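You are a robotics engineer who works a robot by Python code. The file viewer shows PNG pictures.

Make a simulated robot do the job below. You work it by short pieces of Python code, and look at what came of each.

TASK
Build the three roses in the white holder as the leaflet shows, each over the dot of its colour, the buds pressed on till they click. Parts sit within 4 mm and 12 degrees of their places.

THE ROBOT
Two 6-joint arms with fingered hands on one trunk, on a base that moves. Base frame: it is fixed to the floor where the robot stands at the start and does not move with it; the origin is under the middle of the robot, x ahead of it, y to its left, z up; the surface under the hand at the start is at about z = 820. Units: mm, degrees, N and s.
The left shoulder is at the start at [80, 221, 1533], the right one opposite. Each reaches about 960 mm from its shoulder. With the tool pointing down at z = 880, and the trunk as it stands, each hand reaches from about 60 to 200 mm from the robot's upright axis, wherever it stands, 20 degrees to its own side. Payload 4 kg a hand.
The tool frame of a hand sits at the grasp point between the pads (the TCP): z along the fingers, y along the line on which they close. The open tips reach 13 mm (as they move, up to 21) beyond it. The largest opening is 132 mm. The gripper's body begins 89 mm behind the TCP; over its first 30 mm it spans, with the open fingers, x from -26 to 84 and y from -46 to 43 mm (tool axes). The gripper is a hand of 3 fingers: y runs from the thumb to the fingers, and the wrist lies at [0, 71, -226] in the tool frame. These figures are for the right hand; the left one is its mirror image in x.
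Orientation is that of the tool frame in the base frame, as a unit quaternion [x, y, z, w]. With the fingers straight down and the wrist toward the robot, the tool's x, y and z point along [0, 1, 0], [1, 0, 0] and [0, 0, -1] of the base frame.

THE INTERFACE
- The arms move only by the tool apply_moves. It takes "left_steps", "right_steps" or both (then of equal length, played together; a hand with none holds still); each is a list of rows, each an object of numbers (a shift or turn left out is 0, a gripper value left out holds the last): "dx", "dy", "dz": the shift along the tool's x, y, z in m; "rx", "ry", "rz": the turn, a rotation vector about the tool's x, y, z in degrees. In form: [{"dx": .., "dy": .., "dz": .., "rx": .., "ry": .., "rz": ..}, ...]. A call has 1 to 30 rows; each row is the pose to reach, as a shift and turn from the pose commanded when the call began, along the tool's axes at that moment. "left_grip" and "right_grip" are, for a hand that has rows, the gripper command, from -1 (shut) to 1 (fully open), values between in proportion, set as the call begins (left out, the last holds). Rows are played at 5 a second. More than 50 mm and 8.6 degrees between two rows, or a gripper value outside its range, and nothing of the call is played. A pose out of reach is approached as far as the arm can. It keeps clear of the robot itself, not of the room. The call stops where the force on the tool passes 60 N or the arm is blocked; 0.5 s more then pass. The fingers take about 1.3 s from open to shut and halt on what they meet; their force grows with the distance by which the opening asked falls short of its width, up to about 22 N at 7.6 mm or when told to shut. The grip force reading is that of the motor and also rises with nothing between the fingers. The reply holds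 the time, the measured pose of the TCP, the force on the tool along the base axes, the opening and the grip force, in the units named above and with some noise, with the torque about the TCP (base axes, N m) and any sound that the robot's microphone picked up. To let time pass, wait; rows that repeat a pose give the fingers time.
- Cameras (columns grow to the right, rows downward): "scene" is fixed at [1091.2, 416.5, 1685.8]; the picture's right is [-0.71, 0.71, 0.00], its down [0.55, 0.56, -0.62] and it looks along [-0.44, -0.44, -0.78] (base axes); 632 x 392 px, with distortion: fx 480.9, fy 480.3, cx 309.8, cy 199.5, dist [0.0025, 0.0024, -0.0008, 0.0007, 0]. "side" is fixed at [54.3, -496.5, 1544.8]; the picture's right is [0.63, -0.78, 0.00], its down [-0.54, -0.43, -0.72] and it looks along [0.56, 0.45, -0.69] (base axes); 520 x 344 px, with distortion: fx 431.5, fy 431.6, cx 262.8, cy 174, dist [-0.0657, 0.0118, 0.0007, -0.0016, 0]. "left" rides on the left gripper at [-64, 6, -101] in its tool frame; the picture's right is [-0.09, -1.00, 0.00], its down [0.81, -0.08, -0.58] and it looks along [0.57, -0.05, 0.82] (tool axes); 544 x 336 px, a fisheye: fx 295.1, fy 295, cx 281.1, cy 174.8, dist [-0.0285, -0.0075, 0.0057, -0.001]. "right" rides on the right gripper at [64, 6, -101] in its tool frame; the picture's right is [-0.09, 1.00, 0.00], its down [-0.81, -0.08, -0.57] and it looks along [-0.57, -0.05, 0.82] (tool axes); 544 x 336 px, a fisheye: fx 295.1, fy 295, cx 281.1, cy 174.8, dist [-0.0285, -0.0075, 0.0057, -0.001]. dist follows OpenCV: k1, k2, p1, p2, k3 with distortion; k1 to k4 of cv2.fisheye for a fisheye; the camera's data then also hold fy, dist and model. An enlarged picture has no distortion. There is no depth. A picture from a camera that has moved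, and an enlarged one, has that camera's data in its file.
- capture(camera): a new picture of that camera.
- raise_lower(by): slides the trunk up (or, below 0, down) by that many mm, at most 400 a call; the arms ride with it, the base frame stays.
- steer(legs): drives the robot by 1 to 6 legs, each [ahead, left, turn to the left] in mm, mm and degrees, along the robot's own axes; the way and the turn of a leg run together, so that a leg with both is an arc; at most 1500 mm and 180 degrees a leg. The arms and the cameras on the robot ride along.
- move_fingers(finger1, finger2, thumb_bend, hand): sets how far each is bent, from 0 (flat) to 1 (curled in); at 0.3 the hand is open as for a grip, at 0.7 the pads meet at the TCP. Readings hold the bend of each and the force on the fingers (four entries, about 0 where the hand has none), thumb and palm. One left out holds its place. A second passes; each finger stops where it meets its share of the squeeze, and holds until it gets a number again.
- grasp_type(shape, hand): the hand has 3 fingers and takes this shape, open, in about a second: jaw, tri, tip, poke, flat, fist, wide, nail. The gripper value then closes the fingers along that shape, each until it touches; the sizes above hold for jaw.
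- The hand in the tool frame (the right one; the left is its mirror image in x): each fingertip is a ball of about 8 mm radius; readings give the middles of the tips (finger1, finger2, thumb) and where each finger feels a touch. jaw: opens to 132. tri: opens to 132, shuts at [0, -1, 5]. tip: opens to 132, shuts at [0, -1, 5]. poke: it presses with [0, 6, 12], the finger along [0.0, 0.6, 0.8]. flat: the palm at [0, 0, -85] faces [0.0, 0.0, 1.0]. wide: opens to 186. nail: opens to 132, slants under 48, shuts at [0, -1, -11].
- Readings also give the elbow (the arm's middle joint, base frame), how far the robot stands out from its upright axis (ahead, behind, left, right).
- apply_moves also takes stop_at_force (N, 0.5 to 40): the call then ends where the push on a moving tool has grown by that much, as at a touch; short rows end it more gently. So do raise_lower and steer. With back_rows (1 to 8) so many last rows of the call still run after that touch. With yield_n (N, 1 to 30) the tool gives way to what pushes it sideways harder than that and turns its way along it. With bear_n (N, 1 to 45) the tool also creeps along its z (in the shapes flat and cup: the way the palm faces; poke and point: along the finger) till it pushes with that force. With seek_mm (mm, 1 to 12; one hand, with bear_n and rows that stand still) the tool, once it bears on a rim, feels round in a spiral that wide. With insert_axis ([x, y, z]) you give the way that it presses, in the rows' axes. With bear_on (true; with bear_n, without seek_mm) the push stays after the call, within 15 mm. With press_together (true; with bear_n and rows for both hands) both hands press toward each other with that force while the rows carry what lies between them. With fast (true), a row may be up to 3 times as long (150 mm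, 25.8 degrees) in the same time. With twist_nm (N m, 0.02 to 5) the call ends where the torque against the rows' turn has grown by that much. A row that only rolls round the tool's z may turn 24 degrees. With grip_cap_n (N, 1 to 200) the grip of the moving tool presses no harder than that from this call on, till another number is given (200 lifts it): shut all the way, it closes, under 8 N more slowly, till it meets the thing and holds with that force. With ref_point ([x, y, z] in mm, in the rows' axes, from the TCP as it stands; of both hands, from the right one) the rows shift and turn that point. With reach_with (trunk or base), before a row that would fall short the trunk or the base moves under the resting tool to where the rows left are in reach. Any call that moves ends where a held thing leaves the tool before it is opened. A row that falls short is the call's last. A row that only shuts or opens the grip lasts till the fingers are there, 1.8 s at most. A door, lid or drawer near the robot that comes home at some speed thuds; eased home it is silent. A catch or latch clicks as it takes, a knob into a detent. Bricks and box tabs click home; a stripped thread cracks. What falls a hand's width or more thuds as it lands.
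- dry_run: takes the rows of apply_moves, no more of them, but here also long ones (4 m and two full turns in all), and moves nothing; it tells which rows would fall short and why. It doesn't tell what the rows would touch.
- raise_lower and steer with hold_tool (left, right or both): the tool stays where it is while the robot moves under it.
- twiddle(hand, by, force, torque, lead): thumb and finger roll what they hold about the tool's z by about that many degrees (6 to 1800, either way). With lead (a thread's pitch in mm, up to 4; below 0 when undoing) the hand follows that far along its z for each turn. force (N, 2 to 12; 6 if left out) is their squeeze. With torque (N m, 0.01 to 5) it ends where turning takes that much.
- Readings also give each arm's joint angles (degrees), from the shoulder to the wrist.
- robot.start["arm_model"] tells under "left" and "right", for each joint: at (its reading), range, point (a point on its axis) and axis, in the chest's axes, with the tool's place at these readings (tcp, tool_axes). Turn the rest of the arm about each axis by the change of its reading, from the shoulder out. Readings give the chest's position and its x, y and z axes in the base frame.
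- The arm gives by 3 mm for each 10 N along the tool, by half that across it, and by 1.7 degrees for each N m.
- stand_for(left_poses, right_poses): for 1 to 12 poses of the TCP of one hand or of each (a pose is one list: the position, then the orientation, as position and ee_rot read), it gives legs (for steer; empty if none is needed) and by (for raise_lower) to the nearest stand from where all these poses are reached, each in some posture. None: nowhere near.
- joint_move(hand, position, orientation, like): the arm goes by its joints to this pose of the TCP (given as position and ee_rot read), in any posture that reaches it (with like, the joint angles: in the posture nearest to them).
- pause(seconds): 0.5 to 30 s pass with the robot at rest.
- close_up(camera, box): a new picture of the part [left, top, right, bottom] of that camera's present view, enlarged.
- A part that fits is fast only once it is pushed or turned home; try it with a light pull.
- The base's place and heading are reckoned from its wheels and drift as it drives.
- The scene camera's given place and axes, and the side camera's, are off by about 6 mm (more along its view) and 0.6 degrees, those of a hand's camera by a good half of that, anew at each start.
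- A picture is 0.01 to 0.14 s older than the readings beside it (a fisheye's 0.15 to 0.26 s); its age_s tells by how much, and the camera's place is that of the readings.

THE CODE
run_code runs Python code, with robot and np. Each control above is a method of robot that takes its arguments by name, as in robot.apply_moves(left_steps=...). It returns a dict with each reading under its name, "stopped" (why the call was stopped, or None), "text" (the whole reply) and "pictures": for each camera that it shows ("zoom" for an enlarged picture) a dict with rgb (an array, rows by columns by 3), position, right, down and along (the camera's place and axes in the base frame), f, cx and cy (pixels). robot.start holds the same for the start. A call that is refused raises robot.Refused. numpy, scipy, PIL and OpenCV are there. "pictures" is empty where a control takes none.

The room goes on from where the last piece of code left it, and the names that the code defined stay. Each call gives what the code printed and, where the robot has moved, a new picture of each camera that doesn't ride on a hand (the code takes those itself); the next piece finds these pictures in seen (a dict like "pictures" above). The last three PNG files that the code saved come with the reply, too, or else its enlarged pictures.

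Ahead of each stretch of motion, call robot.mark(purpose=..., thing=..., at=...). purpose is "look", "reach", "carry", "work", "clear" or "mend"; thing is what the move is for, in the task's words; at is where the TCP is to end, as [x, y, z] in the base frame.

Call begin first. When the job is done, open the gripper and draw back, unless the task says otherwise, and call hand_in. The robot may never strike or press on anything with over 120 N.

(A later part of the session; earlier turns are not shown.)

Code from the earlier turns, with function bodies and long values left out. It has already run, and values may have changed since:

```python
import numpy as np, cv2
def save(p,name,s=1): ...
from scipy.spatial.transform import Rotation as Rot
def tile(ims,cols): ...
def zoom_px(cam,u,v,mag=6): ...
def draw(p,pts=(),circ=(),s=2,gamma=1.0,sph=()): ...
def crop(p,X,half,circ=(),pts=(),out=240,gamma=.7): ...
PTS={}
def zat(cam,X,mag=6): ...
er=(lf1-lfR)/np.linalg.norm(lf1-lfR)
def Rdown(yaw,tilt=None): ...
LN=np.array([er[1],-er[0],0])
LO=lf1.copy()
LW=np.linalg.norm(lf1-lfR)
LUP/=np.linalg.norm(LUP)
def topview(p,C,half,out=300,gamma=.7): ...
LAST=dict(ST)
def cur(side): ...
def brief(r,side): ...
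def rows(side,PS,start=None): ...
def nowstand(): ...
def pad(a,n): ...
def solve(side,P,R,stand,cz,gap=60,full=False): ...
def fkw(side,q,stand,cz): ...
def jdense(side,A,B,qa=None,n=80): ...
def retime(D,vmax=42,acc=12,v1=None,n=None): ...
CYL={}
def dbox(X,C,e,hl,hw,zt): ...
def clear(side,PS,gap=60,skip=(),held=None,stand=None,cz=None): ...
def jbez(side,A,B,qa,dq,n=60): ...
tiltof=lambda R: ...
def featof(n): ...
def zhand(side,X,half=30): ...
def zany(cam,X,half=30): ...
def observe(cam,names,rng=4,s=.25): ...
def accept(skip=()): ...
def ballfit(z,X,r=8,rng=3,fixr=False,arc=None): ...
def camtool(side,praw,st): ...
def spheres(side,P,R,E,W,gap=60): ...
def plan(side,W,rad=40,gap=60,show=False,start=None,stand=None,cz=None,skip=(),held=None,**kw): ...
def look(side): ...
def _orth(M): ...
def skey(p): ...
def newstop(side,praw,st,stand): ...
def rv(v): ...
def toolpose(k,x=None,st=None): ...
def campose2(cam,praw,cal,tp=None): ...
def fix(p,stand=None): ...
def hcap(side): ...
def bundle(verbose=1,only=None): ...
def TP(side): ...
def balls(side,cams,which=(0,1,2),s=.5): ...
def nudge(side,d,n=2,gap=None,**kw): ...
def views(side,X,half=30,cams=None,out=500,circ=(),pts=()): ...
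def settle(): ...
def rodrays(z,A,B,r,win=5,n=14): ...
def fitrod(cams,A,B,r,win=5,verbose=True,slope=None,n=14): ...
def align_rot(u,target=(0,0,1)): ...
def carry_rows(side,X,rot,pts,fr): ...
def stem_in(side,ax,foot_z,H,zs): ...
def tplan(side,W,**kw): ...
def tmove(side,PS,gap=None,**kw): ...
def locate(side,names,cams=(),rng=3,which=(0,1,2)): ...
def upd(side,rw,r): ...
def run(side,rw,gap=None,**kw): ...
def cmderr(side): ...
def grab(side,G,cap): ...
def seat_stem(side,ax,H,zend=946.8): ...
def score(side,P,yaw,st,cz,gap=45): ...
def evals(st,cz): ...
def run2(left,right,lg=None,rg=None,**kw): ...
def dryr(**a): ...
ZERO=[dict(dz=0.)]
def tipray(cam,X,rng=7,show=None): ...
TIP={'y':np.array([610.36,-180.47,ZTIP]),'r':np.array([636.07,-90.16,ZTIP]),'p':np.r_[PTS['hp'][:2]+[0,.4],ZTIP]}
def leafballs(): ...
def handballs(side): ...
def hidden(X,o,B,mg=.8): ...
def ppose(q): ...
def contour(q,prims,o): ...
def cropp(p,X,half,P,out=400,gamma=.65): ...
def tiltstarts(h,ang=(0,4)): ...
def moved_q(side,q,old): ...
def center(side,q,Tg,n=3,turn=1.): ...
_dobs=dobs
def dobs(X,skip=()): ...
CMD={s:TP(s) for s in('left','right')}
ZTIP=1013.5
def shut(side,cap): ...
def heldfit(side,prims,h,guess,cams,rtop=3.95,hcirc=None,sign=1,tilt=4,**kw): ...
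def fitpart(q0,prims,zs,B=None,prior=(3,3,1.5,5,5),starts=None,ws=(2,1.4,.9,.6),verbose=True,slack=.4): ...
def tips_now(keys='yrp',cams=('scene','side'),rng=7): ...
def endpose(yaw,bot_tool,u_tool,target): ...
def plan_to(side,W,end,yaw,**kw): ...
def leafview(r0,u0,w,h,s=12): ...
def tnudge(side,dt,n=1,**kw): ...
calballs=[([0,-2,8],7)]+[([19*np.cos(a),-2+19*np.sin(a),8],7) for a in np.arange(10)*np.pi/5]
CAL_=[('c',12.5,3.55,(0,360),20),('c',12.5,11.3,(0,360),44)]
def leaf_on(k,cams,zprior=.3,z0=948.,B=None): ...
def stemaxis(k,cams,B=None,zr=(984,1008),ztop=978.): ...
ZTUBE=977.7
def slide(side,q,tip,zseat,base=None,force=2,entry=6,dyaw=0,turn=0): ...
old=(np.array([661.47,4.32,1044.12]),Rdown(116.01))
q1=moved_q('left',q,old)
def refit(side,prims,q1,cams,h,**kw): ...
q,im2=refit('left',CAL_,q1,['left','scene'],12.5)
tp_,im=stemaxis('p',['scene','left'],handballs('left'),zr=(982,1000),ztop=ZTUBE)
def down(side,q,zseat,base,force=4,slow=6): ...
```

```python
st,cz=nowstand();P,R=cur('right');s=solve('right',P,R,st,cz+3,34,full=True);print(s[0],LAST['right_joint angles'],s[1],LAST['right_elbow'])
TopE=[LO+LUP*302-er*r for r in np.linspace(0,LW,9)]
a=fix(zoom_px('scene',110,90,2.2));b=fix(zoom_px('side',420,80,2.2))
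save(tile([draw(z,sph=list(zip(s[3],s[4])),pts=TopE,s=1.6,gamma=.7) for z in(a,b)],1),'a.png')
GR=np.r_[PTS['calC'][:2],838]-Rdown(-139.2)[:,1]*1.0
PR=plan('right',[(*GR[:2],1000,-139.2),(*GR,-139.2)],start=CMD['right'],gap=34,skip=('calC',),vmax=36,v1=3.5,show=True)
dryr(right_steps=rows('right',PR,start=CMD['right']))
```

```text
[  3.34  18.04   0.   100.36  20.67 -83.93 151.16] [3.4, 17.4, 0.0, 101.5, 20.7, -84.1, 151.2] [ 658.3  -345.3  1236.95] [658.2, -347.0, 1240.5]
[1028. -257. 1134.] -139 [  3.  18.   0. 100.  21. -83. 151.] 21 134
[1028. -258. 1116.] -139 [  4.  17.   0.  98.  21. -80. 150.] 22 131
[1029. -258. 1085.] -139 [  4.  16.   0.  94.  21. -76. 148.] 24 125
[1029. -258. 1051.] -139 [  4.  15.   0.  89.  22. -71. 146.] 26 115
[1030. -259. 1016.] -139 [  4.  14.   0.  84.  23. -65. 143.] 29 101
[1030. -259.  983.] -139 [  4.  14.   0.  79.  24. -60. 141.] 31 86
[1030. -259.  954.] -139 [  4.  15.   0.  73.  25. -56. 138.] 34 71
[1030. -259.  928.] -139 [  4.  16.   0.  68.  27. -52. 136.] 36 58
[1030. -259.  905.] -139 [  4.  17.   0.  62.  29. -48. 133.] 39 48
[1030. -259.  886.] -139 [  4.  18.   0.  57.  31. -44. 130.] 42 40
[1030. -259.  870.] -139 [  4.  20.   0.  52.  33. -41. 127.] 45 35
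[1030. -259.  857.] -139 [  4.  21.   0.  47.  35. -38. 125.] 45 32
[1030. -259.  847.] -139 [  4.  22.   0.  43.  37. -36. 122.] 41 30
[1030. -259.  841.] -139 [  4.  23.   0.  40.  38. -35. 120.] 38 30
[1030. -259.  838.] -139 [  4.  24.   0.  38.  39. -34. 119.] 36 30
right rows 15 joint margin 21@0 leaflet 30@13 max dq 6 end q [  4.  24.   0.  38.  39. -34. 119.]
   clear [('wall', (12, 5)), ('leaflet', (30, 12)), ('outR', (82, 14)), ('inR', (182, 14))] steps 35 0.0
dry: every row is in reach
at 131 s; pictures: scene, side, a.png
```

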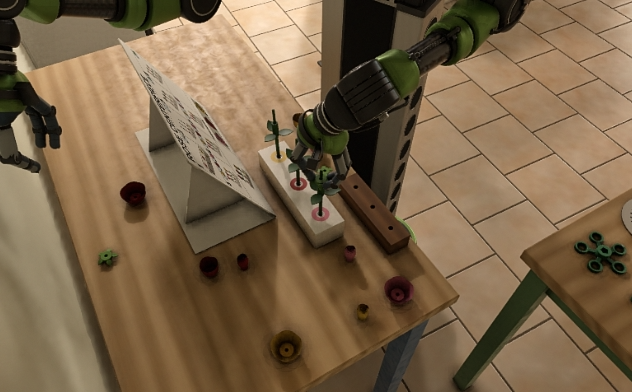

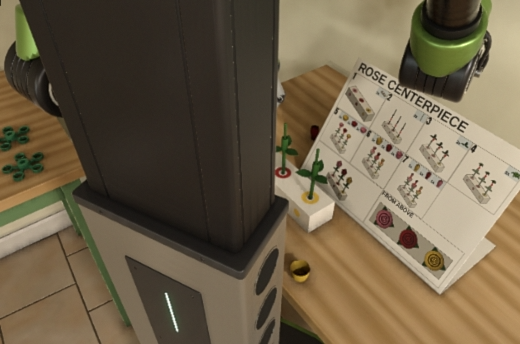

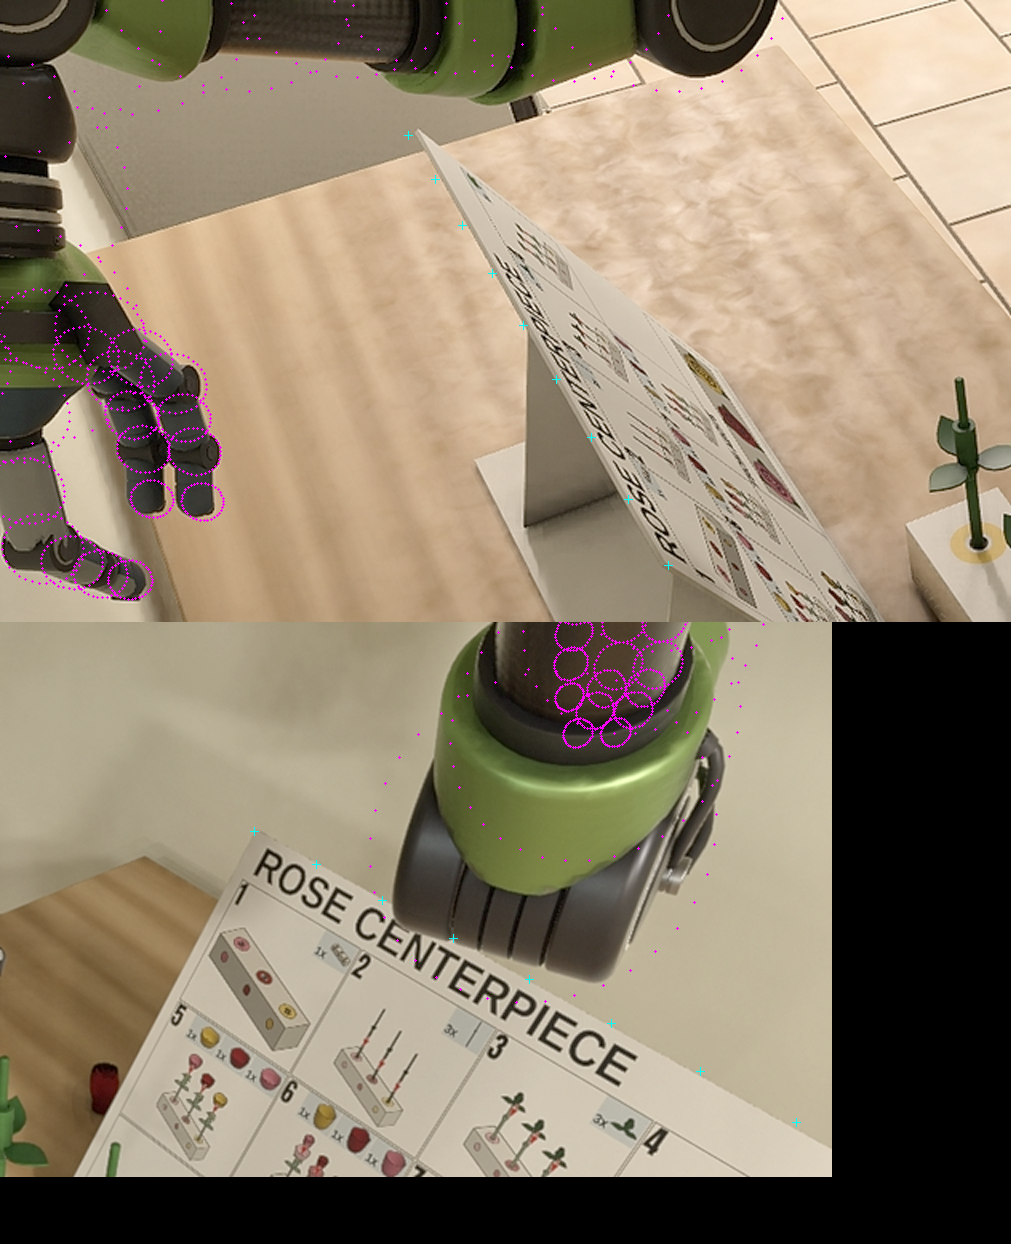

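```python
CMD['left']=TP('left') if CMD['left'] is None else CMD['left']
p=CMD['left'][0]
PL=plan('left',[(p[0],p[1],1058,116),(668,150,1010,100),(669,221,905,90)],start=CMD['left'],rad=[22,70,0],gap=76,skip=('rp',),vmax=38)
rl=ZERO+rows('left',PL,start=CMD['left']);rr=ZERO+rows('right',PR,start=CMD['right']);dryr(left_steps=rl)
robot.mark(purpose='reach',thing='second calyx (right hand), while the left hand clears the first',at=[*GR[:2],835])
run2(rl,rr,lg=76);settle()
ims=locate('right',['calC','outR'],['scene']);cmderr('right')
P,R=TP('right');print('err',P-GR,'top in tool',R.T@(PTS['calC']-P))
ims+=tips_now();save(tile(ims,5),'b.png');save(tile(views('right',PTS['calC'],38,cams=['right','scene'],out=600),2),'a.png')
```

```text
left rows 13 joint margin 2@8 leaflet 118@0 max dq 10 end q [  31.   -6.    0.   90.   30. -110.   52.]
   clear [('rr_', (34, 0)), ('outP', (41, 12)), ('rr', (47, 0)), ('rack', (65, 12))] steps 37 3.8
dry: every row is in reach
left t 135.7 stop: None | p [667.8 221.8 906.1] yaw 90.2 tilt 0.11 F [-0.3, 0.3, 0.4] gap 75.6 grip 0.0 ff [0.0, 0.1, 0.0, 0.0, 0.1, 0.1] q [32.1, -6.6, 0.0, 90.5, 30.3, -110.8, 51.1] cz 1583.1
   > left joints allow a turn about the tool's z of: [10.0, -110.0]
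   > right joints allow a turn about the tool's z of: [20.0, -30.0]
right t 135.7 stop: None | p [1030.9 -257.7  837.9] yaw -139.1 tilt 0.00 F [-0.3, -0.2, -0.3] gap 33.5 grip 0.1 ff [0.0, 0.0, 0.0, 0.0, 0.1, 0.1] q [3.5, 22.9, 0.0, 40.3, 38.8, -34.3, 119.7] cz 1583.1
   > left joints allow a turn about the tool's z of: [10.0, -110.0]
   > right joints allow a turn about the tool's z of: [20.0, -30.0]
   calC [-0.41 -0.83] r 3.55 e 0.01 
scene 0 off [ 0.39 -0.1  -0.16] e 0.08
scene 1 off [ 1.17 -0.89 -0.08] e 0.08
scene 2 off [-0.54 -0.17  0.38] e 0.17
true [1031.34 -257.56  837.55] yaw -139.19 tilt 0.06 x [-0.01  0.01  0.02  0.52  0.52  0.43]
true-cmd [ 1.23  1.29 -0.45] [0.01 0.06 0.01]
err [ 1.23  1.29 -0.45] top in tool [0.18 2.77 4.33]
y [('scene', array([ 0.51, -5.57]), np.float64(0.76), 0.04), ('side', array([ 0.31, -5.67]), np.float64(1.0), 0.11)]
r [('scene', array([ 0.33, -0.88]), np.float64(0.9), 0.1), ('side', array([ 0.41, -0.61]), np.float64(1.0), 0.18)]
p [('scene', array([ 6.92, -3.54]), np.float64(0.44), 0.11)]
at 136 s; pictures: scene, side, b.png, a.png
```

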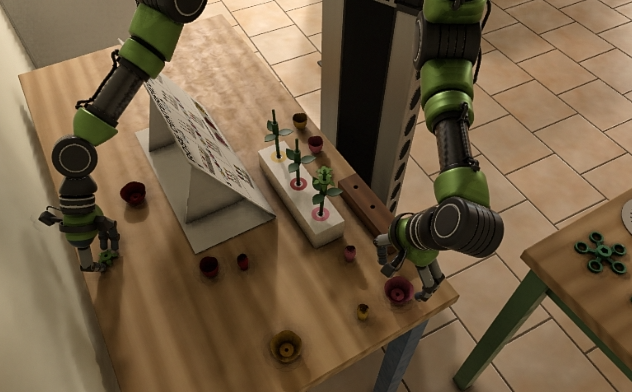

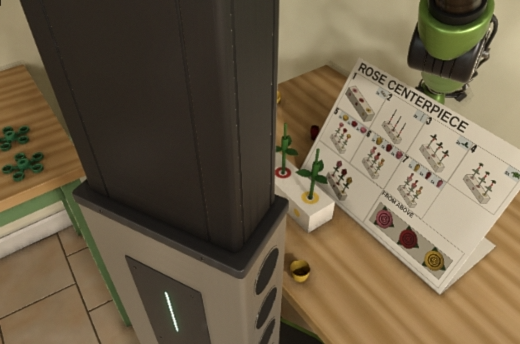

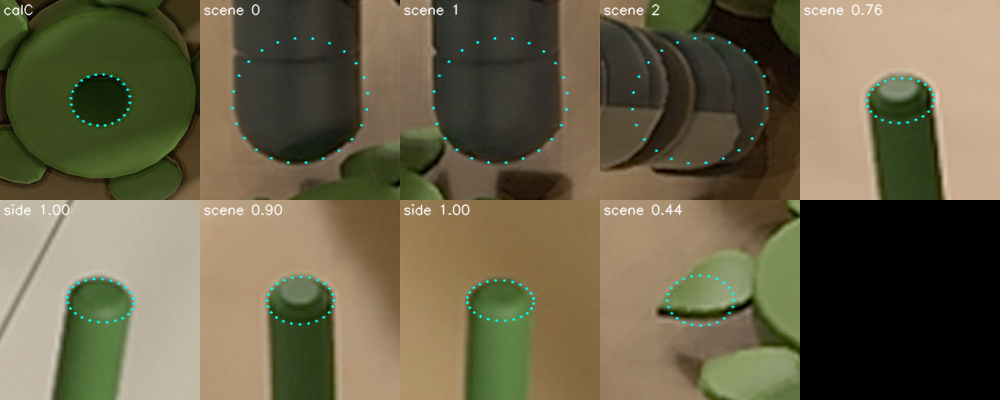

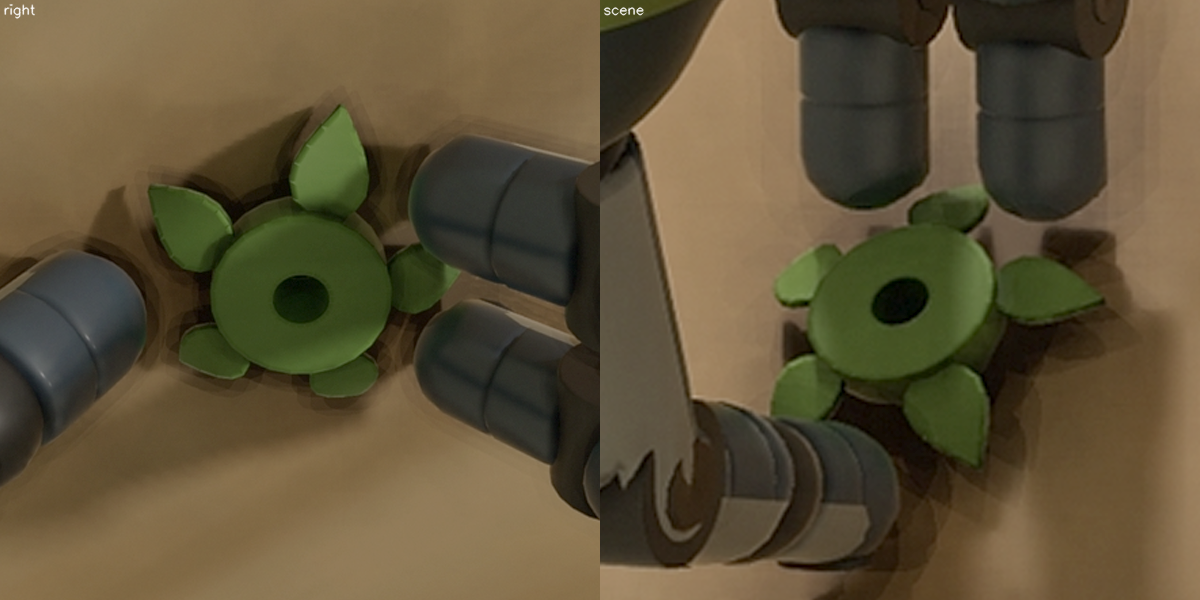

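```python
tnudge('right',[.2,2.3,2.6]);r=shut('right',6);settle();brief(LAST,'right');hcap('right')
save(tile(views('right',PTS['calC'],32,cams=['right','scene'],out=500),2),'a.png')
CYL.pop('calC');p=CMD['right'][0];yw=-105;E=endpose(yw,[0,-1.5,14],[0,0,-1],TIP['y']+[0,0,7])
PR=plan_to('right',[(p[0],p[1],1150,-139.2),(800,-228,1150,-122),(*E[0][:2],1105,yw)],E,yw,rad=[70,60,50,0],gap=18,held=calballs,acc=10,v1=4,vmax=46,show=True)
rr=rows('right',PR,start=CMD['right']);dryr(right_steps=rr)
```

```text
right t 136.7 stop: None | p [1029.1 -259.8  835.4] yaw -139.1 tilt 0.00 F [0.5, -0.4, 0.0] gap 33.5 grip 0.1 ff [0.0, 0.0, 0.1, 0.0, 0.1, 0.1] q [3.7, 22.9, 0.0, 39.9, 39.3, -34.1, 119.0] cz 1583.1
   > right joints allow a turn about the tool's z of: [20.0, -30.0]
right t 137.7 stop: None | p [1028.8 -259.9  835.4] yaw -139.1 tilt 0.00 F [-1.0, 0.6, 1.3] gap 17.5 grip 2.9 ff [2.1, 0.7, 0.0, 0.1, 1.9, 0.0] q [3.7, 22.9, 0.0, 39.9, 39.3, -34.1, 119.0] cz 1583.1
   > left_mean force: [-0.5, -0.02, 0.09]
   > right_mean force: [-0.09, -0.07, 0.3]
   > right_touch: [[8.0, 11.7, 6.2], [-5.2, 15.6, 6.3], [0.7, -16.1, 5.4]]
   > right joints allow a turn about the tool's z of: [20.0, -30.0]
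[[11.8, 15.1, 6.0], [-12.2, 16.0, 6.0], [-0.2, -21.6, 5.2]]
right t 138.2 stop: None | p [1028.8 -259.7  835.2] yaw -139.1 tilt 0.00 F [0.0, -0.2, -0.1] gap 17.2 grip 6.3 ff [3.4, 3.6, 0.0, 0.1, 6.6, 0.0] q [3.7, 22.9, 0.0, 39.9, 39.3, -34.1, 118.9] cz 1583.1
   > left_mean force: [-0.54, 0.0, -0.34]
   > right_mean force: [0.18, -0.18, 0.84]
   > right_touch: [[10.5, 9.5, 6.1], [-10.4, 10.3, 6.1], [-0.3, -14.8, 5.9]]
[1029. -261.  842.] -139 [  4.  22.   0.  42.  38. -36. 121.] 40 28
[1029. -261.  859.] -139 [  4.  20.   0.  49.  34. -39. 125.] 47 30
[1029. -261.  885.] -139 [  4.  18.   0.  57.  31. -44. 130.] 42 38
[1029. -261.  920.] -139 [  4.  16.   0.  66.  27. -51. 135.] 37 53
[1029. -261.  964.] -139 [  4.  14.   0.  76.  25. -58. 139.] 33 74
[1029. -261. 1008.] -139 [  4.  14.   0.  84.  23. -65. 143.] 29 97
[1029. -261. 1053.] -139 [  4.  15.   0.  90.  22. -71. 146.] 26 115
[1027. -260. 1097.] -139 [  4.  16.   0.  96.  21. -78. 148.] 24 127
[1008. -258. 1137.] -138 [  3.  15.   0. 104.  22. -85. 150.] 22 136
[ 967. -252. 1150.] -135 [  2.  11.   0. 112.  23. -89. 150.] 22 128
[ 923. -245. 1150.] -131 [  1.   5.   0. 119.  24. -92. 149.] 23 91
[ 879. -239. 1150.] -128 [ -1.  -0.   0. 126.  24. -93. 149.] 21 61
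[ 834. -233. 1150.] -125 [ -4.  -6.   0. 132.  25. -94. 148.] 15 52
[ 791. -225. 1146.] -121 [ -7. -12.   0. 137.  25. -93. 147.] 10 54
[ 751. -218. 1138.] -118 [-11. -18.   0. 141.  25. -90. 147.] 6 75
[ 716. -210. 1130.] -114 [-16. -24.   0. 143.  24. -86. 147.] 4 101
[ 684. -204. 1122.] -112 [-22. -28.   0. 144.  22. -82. 148.] 3 125
[ 655. -198. 1115.] -109 [-28. -32.   0. 145.  20. -78. 150.] 2 146
[ 632. -193. 1105.] -107 [-34. -36.   0. 145.  18. -74. 153.] 2 161
[ 618. -190. 1088.] -106 [-39. -37.   0. 143.  17. -69. 155.] 4 163
[ 612. -189. 1071.] -105 [-40. -38.   0. 140.  16. -65. 155.] 7 157
[ 611. -188. 1056.] -105 [-41. -39.   0. 138.  17. -63. 154.] 9 150
[ 611. -188. 1045.] -105 [-41. -39.   0. 136.  17. -61. 154.] 11 145
[ 611. -188. 1038.] -105 [-41. -39.   0. 135.  17. -60. 153.] 12 142
[ 611. -188. 1034.] -105 [-41. -39.   0. 134.  17. -59. 153.] 13 140
right rows 25 joint margin 2@17 leaflet 28@0 max dq 9 end q [-41. -39.   0. 134.  17. -59. 153.]
   clear [('ry', (4, 24)), ('wall', (13, 0)), ('leaflet', (28, 0)), ('ry_', (58, 24))] steps 45 3.5
dry: every row is in reach
at 138 s; pictures: scene, side, a.png
```

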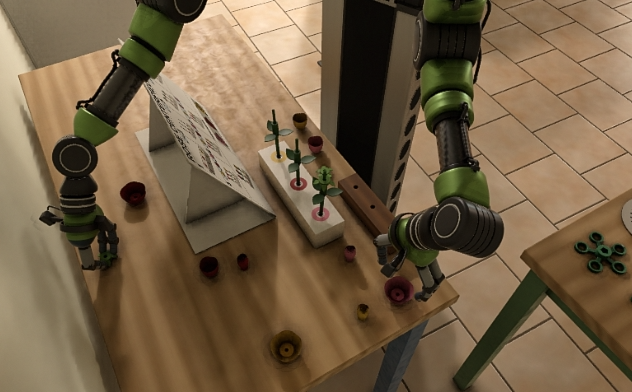

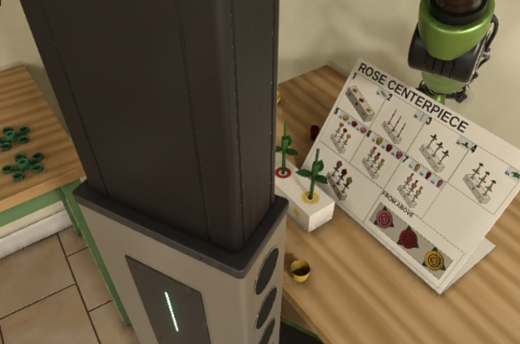

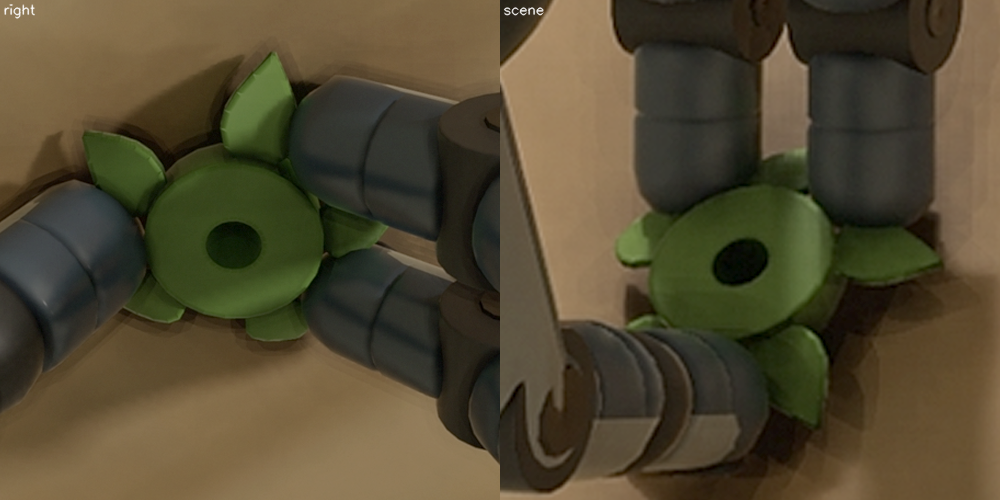

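```python
PR=plan_to('right',[(p[0],p[1],1135,-139.2),(805,-226,1130,-120),(*E[0][:2],1066,yw)],E,yw,rad=[70,50,28,0],gap=18,held=calballs,acc=10,v1=4,vmax=46)
rr=rows('right',PR,start=CMD['right']);dryr(right_steps=rr)
robot.mark(purpose='carry',thing='second calyx',at=[*E[0][:2],992])
run('right',rr);settle()
ims=locate('right',['hy','hr','hp','calA']);cmderr('right')
q,im2=heldfit('right',CAL_,12.5,[0,-1.5,1.9],['right','scene','side'],rtop=3.55,prior=(3,3,.6,3,3),tilt=4);print('bottom-tip',q[:3]-TIP['y'])
save(tile(im2,3),'a.png');save(tile(ims,6),'b.png')
```

```text
right rows 24 joint margin 7@18 leaflet 28@0 max dq 9 end q [-41. -39.   0. 134.  17. -59. 153.]
   clear [('ry', (4, 23)), ('wall', (13, 0)), ('leaflet', (28, 0)), ('ry_', (58, 23))] steps 45 3.8
dry: every row is in reach
right t 144.1 stop: None | p [ 609.8 -188.8 1034.5] yaw -105.1 tilt 0.11 F [0.3, 0.2, 0.1] gap 17.0 grip 5.8 ff [3.6, 2.9, 0.0, 0.0, 5.8, 0.0] q [-42.6, -39.2, 0.0, 134.1, 15.9, -58.0, 154.7] cz 1583.8
   > right_touch: [[10.1, 10.4, 5.9], [-11.0, 10.1, 6.0], [1.7, -15.1, 6.7]]
   > right joints allow a turn about the tool's z of: [10.0, -80.0]
   hy [-1.37  1.11] r 18.92 e 0.02 
   hr [-1.27  1.15] r 18.91 e 0.02 
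   hp [-1.14  1.27] r 18.91 e 0.03 
   calA [-1.89 -2.44] r 3.67 e 0.13 REJECTED
true [ 612.06 -188.91 1034.2 ] yaw -105.17 tilt 0.20 x [-0.06 -0.08  0.01  0.99 -0.81 -0.26]
true-cmd [ 1.03 -0.61 -0.3 ] [-0.17 -0.11 -0.17]
  top in tool [ 0.61 -1.15  1.9 ]
part [ 612.37 -188.44 1018.74    0.23    1.78] hand-cam slack [-0.04  0.2   0.23] score 117 {'right': (64, 0.08), 'scene': (46, 0.08), 'side': (46, 0.1)}
bottom-tip [ 0.95 -1.59  5.24]
at 145 s; pictures: scene, side, a.png, b.png
```

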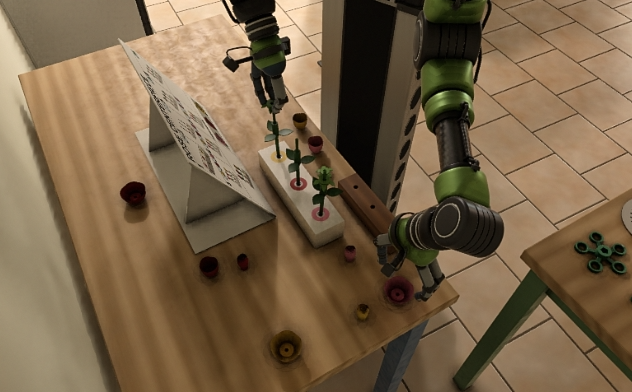

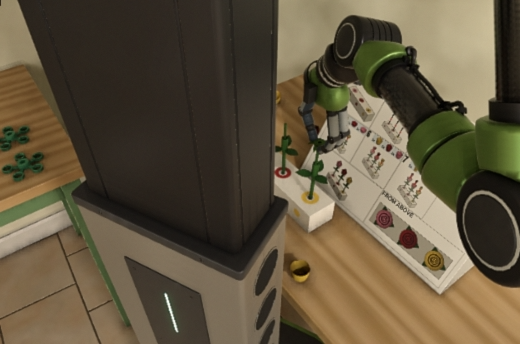

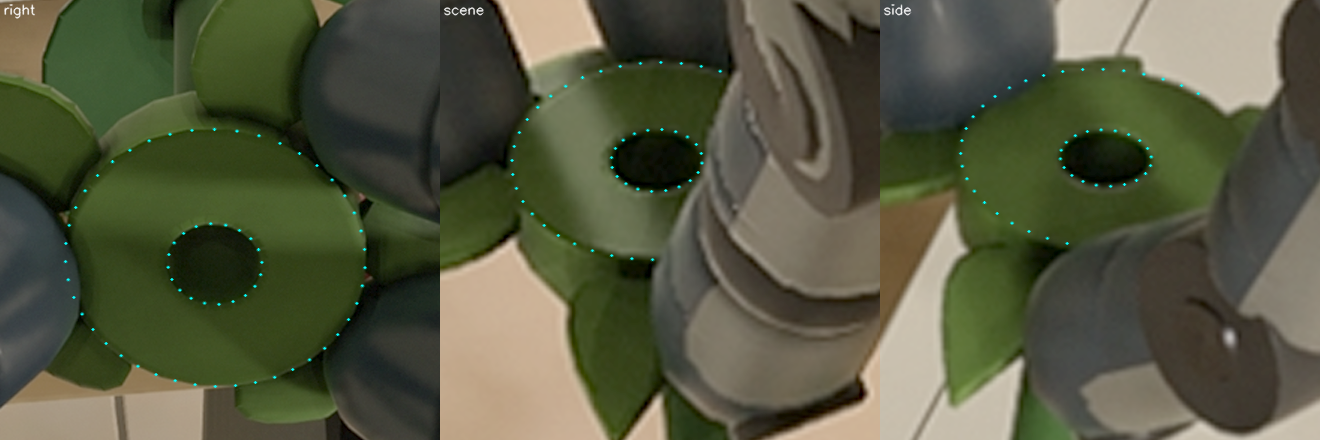

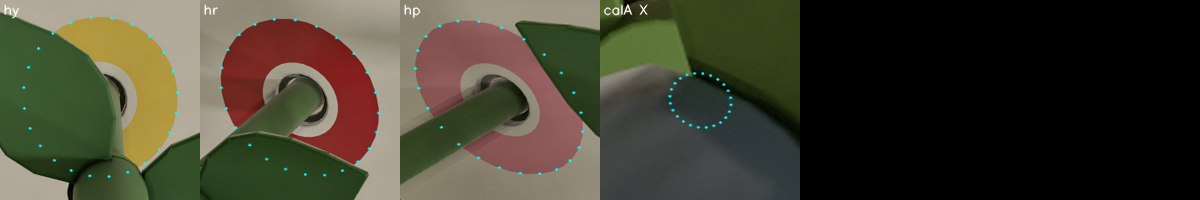

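```python
q[1]+=.15
r=slide('right',q,TIP['y']+[0,.2,0],ZTUBE+.3,base=PTS['hy'],force=3.5);hcap('right')
save(tile(views('right',np.r_[PTS['hy'][:2],990],40,cams=['scene','side'],out=500),2),'a.png')
```

```text
right t 147.7 stop: None | p [ 610.8 -181.7  993.6] yaw -105.1 tilt 0.11 F [0.4, -1.2, -1.1] gap 17.0 grip 5.7 ff [3.7, 2.9, 0.0, 0.0, 5.5, 0.0] q [-44.7, -37.7, 0.0, 126.8, 15.5, -51.8, 155.3] cz 1583.8
   > right_touch: [[9.7, 10.0, 6.9], [-9.2, 10.0, 5.3], [-0.2, -14.6, 5.6]]
   > right joints allow a turn about the tool's z of: [10.0, -90.0]
at 148 s; pictures: scene, side, a.png
```

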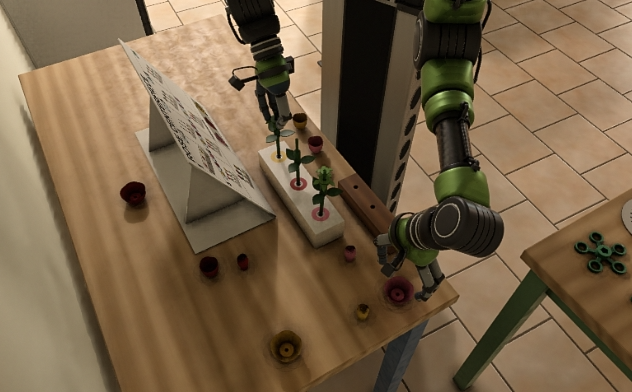

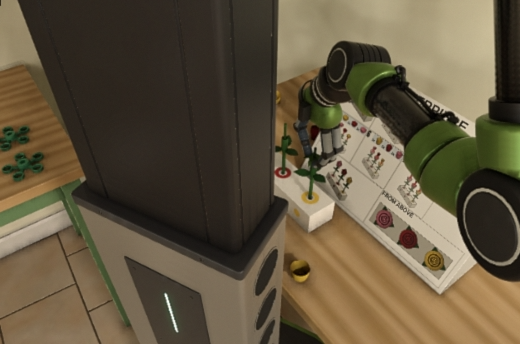

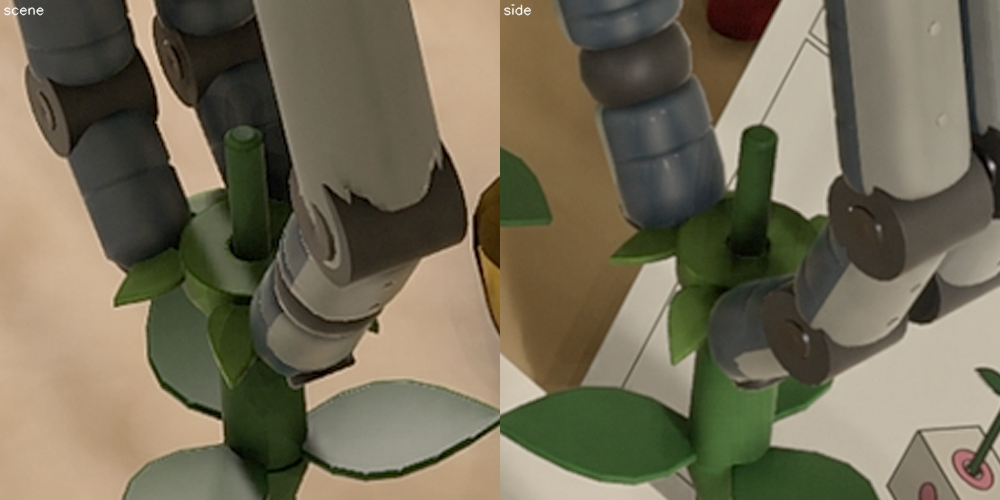

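```python
for k in 'yrp': CYL.pop('r'+k+'_',None)
LEAFB=[]
for k in 'yrp':
    for a in np.radians([14.6,134.6,254.6]):
        for r_,w,z in((14,8,952),(24,11,955),(34,7,958),(40,3,961)): LEAFB.append([*(PTS['h'+k][:2]+r_*np.array([np.cos(a),np.sin(a)])),z,w+1])
LEAFB=np.array(LEAFB)
def dobs(X,skip=()):
    o=_dobs(X,skip);o['wall']=440-(X-LO)@LN;o['leaves']=(np.linalg.norm(X[:,None]-LEAFB[None,:,:3],axis=2)-LEAFB[None,:,3]).min(1);return o
CYL['ry_']=(*PTS['hy'][:2],26,991);CYL['rp_']=(*PTS['hp'][:2],26,991)
st,cz=nowstand()
for side in('right','left'):
    for y in(18.4,82,90.4,98,162.4,-125.6,-53.6):
        P=np.r_[PTS['calA'][:2],835];s=solve(side,P,Rdown(y),st,cz+3,34)
        print(side,y,None if s is None else (s[0].round(),round(s[1])),clear(side,[(P+[0,0,d],Rdown(y)) for d in(0,20,50,90)],34,('calA',))[:3])
for z in(835,870,900,950,1000,1050):
    print(z,[(y,round(s[0][5]) if s else None) for y in range(0,181,20) for s in[solve('right',(539,-101,z),Rdown(y),st,cz+3)]])
print([(y,round(score('right',(636,-90,1040),y,st,cz,20))) for y in(110,130,150,170,182.6,200)])
```

```text
right 18.4 (array([-60.,  -7.,   0.,  79.,  31., -97.,  50.]), 18) [('rr', (-15, 0)), ('holder', (-3, 0)), ('leaves', (14, 0))]
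right 82 (array([ -72.,   -2.,    0.,   74.,    1., -112.,    1.]), 3) [('rack', (9, 0)), ('inP', (14, 0)), ('leaves', (22, 1))]
right 90.4 (array([ -74.,   -2.,    0.,   74.,   -4., -111.,   -6.]), 4) [('rack', (8, 0)), ('leaves', (17, 0)), ('inP', (19, 0))]
right 98 (array([ -75.,   -2.,    0.,   74.,   -8., -111.,  -12.]), 4) [('rack', (9, 0)), ('leaves', (11, 0)), ('holder', (19, 0))]
right 162.4 (array([-86., -10.,   0.,  81., -35., -91., -60.]), 21) [('holder', (-9, 0)), ('leaves', (11, 0)), ('ry_', (21, 0))]
right -125.6 (array([ -82.,  -21.,    0.,   90.,  -36.,  -42., -120.]), 25) [('leaves', (-15, 1)), ('ry_', (-8, 0)), ('inP', (11, 0))]
right -53.6 (array([-59., -19.,   0.,  89.,  42., -53., 103.]), 47) [('leaves', (-13, 1)), ('ry', (-12, 0)), ('holder', (-2, 0))]
left 18.4 (array([-50., -17.,   0.,  87.,  33., -94.,  52.]), 21) [('rr', (-15, 0)), ('leaves', (-7, 1)), ('holder', (-3, 0))]
left 82 (array([-49., -27.,   0.,  94.,  44., -53.,  97.]), 39) [('leaves', (-9, 0)), ('rr', (3, 0)), ('rack', (9, 0))]
left 90.4 (array([-51., -29.,   0.,  95.,  43., -46., 106.]), 37) [('leaves', (-7, 0)), ('rr', (0, 0)), ('rack', (8, 0))]
left 98 (array([-54., -29.,   0.,  95.,  39., -40., 116.]), 37) [('leaves', (-13, 0)), ('rr', (1, 0)), ('rack', (9, 0))]
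left 162.4 (array([ -83.,  -28.,    0.,   94.,  -43.,  -49., -102.]), 24) [('holder', (-9, 0)), ('leaves', (11, 0)), ('ry_', (21, 0))]
left -125.6 (array([-83., -17.,   0.,  87., -31., -96., -50.]), 19) [('inP', (11, 0)), ('rack', (12, 0)), ('leaves', (16, 0))]
left -53.6 (array([ -66.,  -11.,    0.,   83.,    1., -111.,    1.]), 4) [('ry', (-12, 0)), ('holder', (-2, 0)), ('ry_', (5, 0))]
835 [(0, -89), (20, -98), (40, -105), (60, -110), (80, -112), (100, -111), (120, -107), (140, -101), (160, -92), (180, -81)]
870 [(0, -93), (20, -103), (40, -111), (60, -116), (80, -118), (100, -117), (120, -113), (140, -106), (160, -97), (180, -86)]
900 [(0, -98), (20, -108), (40, -116), (60, -121), (80, -123), (100, -122), (120, -118), (140, -111), (160, -101), (180, -89)]
950 [(0, -104), (20, -115), (40, -123), (60, -129), (80, -132), (100, -130), (120, -126), (140, -118), (160, -108), (180, -96)]
1000 [(0, -110), (20, -122), (40, -131), (60, -137), (80, -140), (100, -138), (120, -133), (140, -125), (160, -114), (180, -102)]
1050 [(0, -117), (20, -128), (40, -138), (60, -145), (80, -148), (100, -147), (120, -141), (140, -132), (160, -121), (180, -109)]
[(110, -61), (130, -32), (150, 3), (170, 41), (182.6, 66), (200, 71)]
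at 148 s; pictures: none, as the robot has not moved
```

```python
hcap('left');ims=locate('left',['outP']);X=PTS['outP']
zs={c:zany(c,X+[0,0,8],42) for c in('left','scene')}
B0=np.r_[X[:2],820.7]
circ=[(B0+[0,0,h],r) for h,r in((6.3,3.55),(6.3,13),(26,29))]
save(tile([crop(z,X+[0,0,8],38,circ=circ,out=600) for z in zs.values()],2),'a.png')
Y=PTS['outY'];z=zat('side',Y+[0,0,8]);z2=zat('scene',PTS['outR']+[0,0,8]);BR=np.r_[PTS['outR'][:2],820.7]
save(tile([crop(z2,BR+[0,0,14],38,circ=[(BR+[0,0,h],r) for h,r in((0,13),(10,22),(18,27),(26,29))],out=600)],2),'b.png')
```

```text
outP [-1.4  -0.72] r 3.55 e 0.01 
true [670.12 221.98 906.63] yaw 90.20 tilt 0.07 x [ 0.03 -0.04 -0.    1.09  0.6  -0.34]
at 148 s; pictures: a.png, b.png
```

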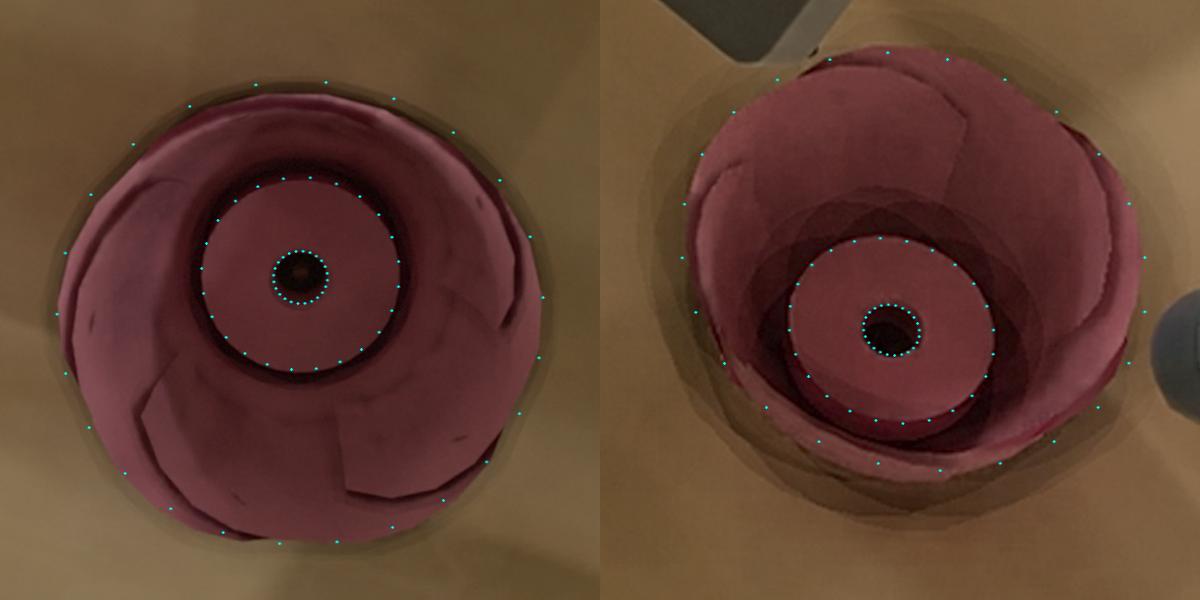

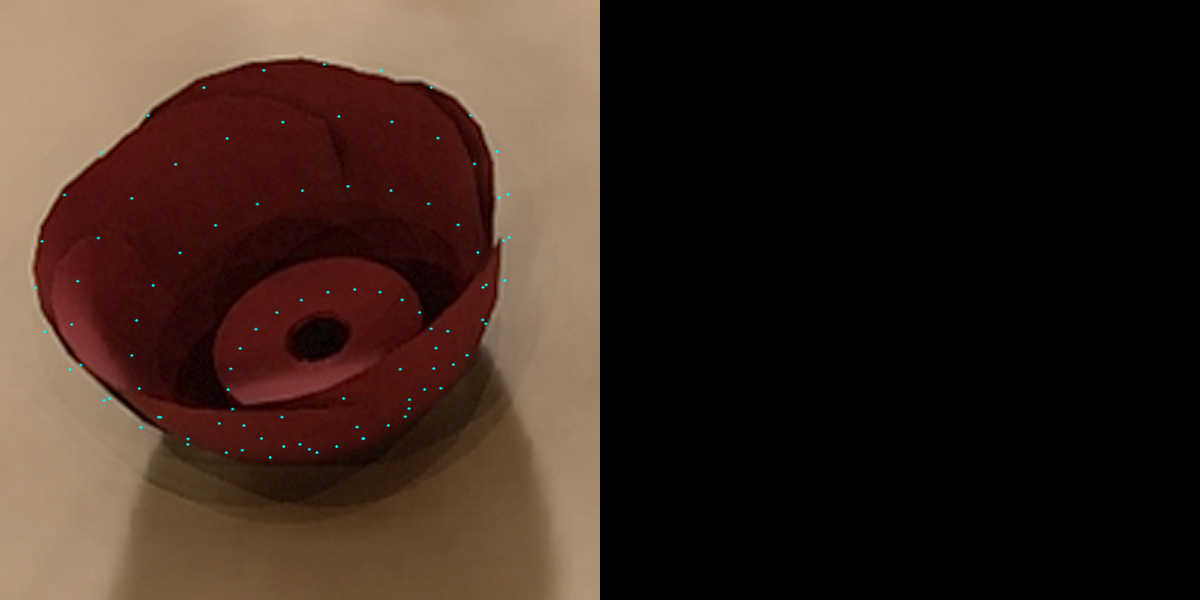

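```python
def seamview(n,cam,h=17,half=32,out=420):
    C=np.r_[PTS[n][:2],820.7+h];return topview(zany(cam,C,42),C,half,out)
save(tile([seamview('outP','left'),seamview('outP','scene'),seamview('outY','scene')],3),'a.png')
CMD['left']=TP('left')
Rg=Rdown(88)@rv([0,9,0]);print('tool z',Rg[:,2])
if Rg[0,2]<0: Rg=Rdown(88)@rv([0,-9,0]);print('tool z',Rg[:,2])
GL=np.r_[PTS['calA'][:2],833.3]-Rg@[0,0,2.3]-Rg[:,2]*3;print(GL)
up=-Rg[:,2]
PL=plan_to('left',[(620,130,985,100),(*(GL+up*190+[0,15,0]),92),(*(GL+up*70),88)],(GL,Rg),88,rad=[70,70,30,0],gap=34,skip=('calA',),vmax=38,v1=3.5,show=True)
p=CMD['right'][0];XR=PTS['outR']
PR=plan('right',[(p[0],p[1],1062,-105),(720,-260,1135,-105),(XR[0]-5,XR[1]+3,1140,-90),(*XR[:2],990,-60),(*XR[:2],905,-34)],start=CMD['right'],rad=[22,60,70,50,0],gap=76,skip=('ry',),vmax=44,show=True)
```

```text
tool z [-0.16  0.01 -0.99]
tool z [ 0.16 -0.01 -0.99]
[ 538.63 -101.42  838.53]
[667. 216. 911.] 91 [  31.   -7.    0.   92.   31. -111.   53.] 4 267
[660. 203. 923.] 92 [  30.  -10.    0.   97.   32. -111.   56.] 4 259
[648. 181. 942.] 95 [  29.  -14.    0.  104.   34. -112.   61.] 3 249
[633. 154. 963.] 97 [  27.  -19.    0.  111.   36. -111.   67.] 4 239
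[617. 125. 979.] 98 [  23.  -24.    0.  117.   38. -109.   71.] 6 231
[601.  93. 991.] 98 [  19.  -29.    0.  122.   39. -106.   76.] 9 226
[584.  61. 998.] 97 [  12.  -34.    0.  126.   39. -101.   79.] 14 222
[ 568.   28. 1004.] 96 [  2. -39.   0. 129.  40. -94.  84.] 18 222
[ 551.   -4. 1011.] 95 [-12. -43.   0. 132.  40. -84.  93.] 15 227
[ 534.  -37. 1016.] 94 [-31. -45.   0. 133.  37. -72. 106.] 14 236
[ 520.  -69. 1010.] 92 [-50. -44.   0. 132.  31. -61. 122.] 15 239
[516. -89. 985.] 91 [-59. -42.   0. 127.  28. -54. 127.] 20 226
[520. -95. 956.] 90 [-60. -40.   0. 121.  29. -51. 125.] 26 207
[524. -98. 930.] 89 [-60. -38.   0. 116.  31. -48. 121.] 28 190
[ 528. -100.  907.] 88 [-60. -37.   0. 111.  32. -45. 118.] 29 176
[ 531. -101.  887.] 88 [-61. -35.   0. 107.  34. -42. 116.] 31 165
[ 534. -101.  871.] 88 [-61. -34.   0. 104.  35. -39. 114.] 32 157
[ 536. -101.  858.] 88 [-61. -33.   0. 101.  36. -37. 112.] 33 152
[ 537. -101.  848.] 88 [-61. -33.   0.  99.  36. -35. 110.] 33 149
[ 538. -101.  842.] 88 [-61. -32.   0.  97.  37. -35. 109.] 34 147
[ 539. -101.  839.] 88 [-61. -32.   0.  96.  38. -34. 108.] 34 145
left rows 21 joint margin 3@2 leaflet 145@20 max dq 20 end q [-61. -32.   0.  96.  38. -34. 108.]
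   clear [('leaves', (6, 20)), ('rack', (12, 20)), ('inP', (14, 20)), ('rr', (19, 20))] steps 37 2.4
[ 610. -181. 1002.] -105 [-43. -38.   0. 128.  16. -54. 154.] 18 126
[ 610. -181. 1021.] -105 [-43. -38.   0. 132.  16. -57. 155.] 15 136
[ 611. -182. 1052.] -105 [-43. -38.   0. 137.  16. -62. 156.] 10 150
[ 634. -199. 1078.] -105 [-31. -37.   0. 141.  22. -70. 146.] 6 142
[ 665. -221. 1099.] -105 [-18. -34.   0. 143.  28. -80. 136.] 4 124
[ 696. -243. 1118.] -105 [ -7. -29.   0. 144.  33. -91. 130.] 3 102
[ 731. -264. 1131.] -103 [   2.  -22.    0.  142.   37. -100.  126.] 5 74
[ 767. -285. 1136.] -101 [   9.  -15.    0.  138.   41. -107.  121.] 8 46
[ 805. -306. 1137.] -98 [  13.   -8.    0.  132.   44. -112.  117.] 3 40
[ 843. -326. 1138.] -94 [  16.   -2.    0.  125.   45. -116.  113.] -1 50
[ 879. -345. 1129.] -89 [  19.    4.    0.  117.   46. -119.  106.] -4 70
[ 895. -354. 1097.] -81 [  19.    6.    0.  109.   45. -120.   95.] -5 71
[ 897. -355. 1058.] -74 [  19.    6.    0.  102.   42. -120.   84.] -5 57
[ 898. -356. 1019.] -66 [  18.    7.    0.   95.   39. -119.   73.] -4 51
[ 899. -356.  986.] -58 [  18.    8.    0.   88.   35. -118.   62.] -3 55
[ 899. -356.  961.] -51 [  17.    9.    0.   82.   31. -118.   53.] -3 42
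[ 899. -356.  941.] -45 [  16.   10.    0.   77.   28. -118.   46.] -3 38
[ 899. -356.  926.] -41 [  16.   11.    0.   74.   25. -117.   41.] -2 39
[ 899. -356.  915.] -37 [  15.   12.    0.   70.   23. -116.   37.] -1 42
[ 899. -356.  908.] -35 [  15.   13.    0.   69.   21. -115.   34.] 0 43
[ 899. -356.  905.] -34 [  15.   13.    0.   68.   21. -115.   33.] 0 42
right rows 21 joint margin -5@11 leaflet 38@16 max dq 13 end q [  15.   13.    0.   68.   21. -115.   33.]
   clear [('rr', (24, 0)), ('leaves', (25, 0)), ('leaflet', (38, 16)), ('outR', (42, 20))] steps 43 7.8
at 148 s; pictures: a.png
```

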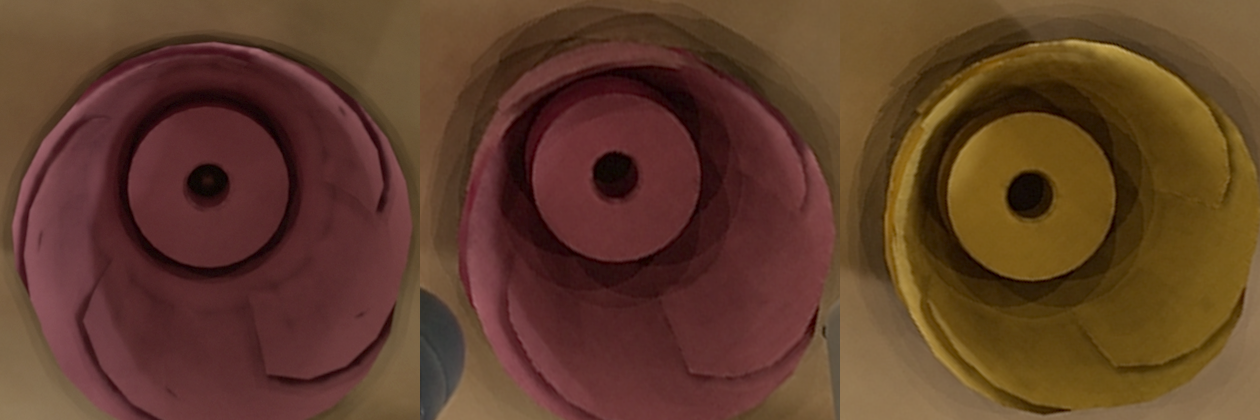

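```python
import inspect
a=robot.capture(camera='scene')['pictures']['scene'];b=robot.capture(camera='side')['pictures']['side']
save(a,'a.png',2);save(b,'b.png',2)
print(LAST['text'] if 'text' in LAST else LAST)
```

```text
t: 147.7
left_position: [667.4, 221.6, 906.4]
left_ee_rot: [-0.003, 1.0, -0.001, 0.0]
left_force: [0.5, 0.1, 0.2]
left_torque: [0.02, -0.02, -0.02]
left_finger_gap: 75.6
left_gripper_force: 0.1
left_shape: jaw
left_bend: [0.47, 0.47, 0.47]
left_finger forces: [0.0, 0.1, 0.1, 0.0, 0.1, 0.0]
left_fingertips: [[-12.3, 45.4, 4.5], [12.2, 46.1, 5.2], [0.0, -47.2, 4.2]]
left_joint angles: [32.0, -6.4, 0.0, 90.3, 30.3, -110.7, 51.2]
left_elbow: [421.8, 64.8, 1207.2]
right_position: [610.8, -181.7, 993.6]
right_ee_rot: [0.991, -0.131, 0.001, 0.0]
right_force: [0.4, -1.2, -1.1]
right_torque: [-0.02, -0.01, -0.01]
right_finger_gap: 17.0
right_gripper_force: 5.7
right_shape: jaw
right_bend: [0.66, 0.66, 0.63]
right_finger forces: [3.7, 2.9, 0.0, 0.0, 5.5, 0.0]
right_fingertips: [[12.0, 14.4, 6.7], [-11.6, 15.8, 4.8], [-0.2, -19.6, 4.3]]
right_touch: [[9.7, 10.0, 6.9], [-9.2, 10.0, 5.3], [-0.2, -14.6, 5.6]]
right_joint angles: [-44.7, -37.7, 0.0, 126.8, 15.5, -51.8, 155.3]
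right_elbow: [398.9, -532.6, 1264.4]
right joints allow a turn about the tool's z of: [10.0, -90.0]
trunk travel left (down, up): [-836.0, 4.0]
robot x, y, heading: [387.1, -164.6, 11.1]
stands out: [439.0, 290.0, 461.0, 440.0]
chest position: [389.9, -166.2, 1583.8]
chest axes: [[0.9811, 0.1935, -0.0007], [-0.1935, 0.9811, 0.0], [0.0006, 0.0002, 1.0]]
at 148 s; pictures: a.png, b.png
```

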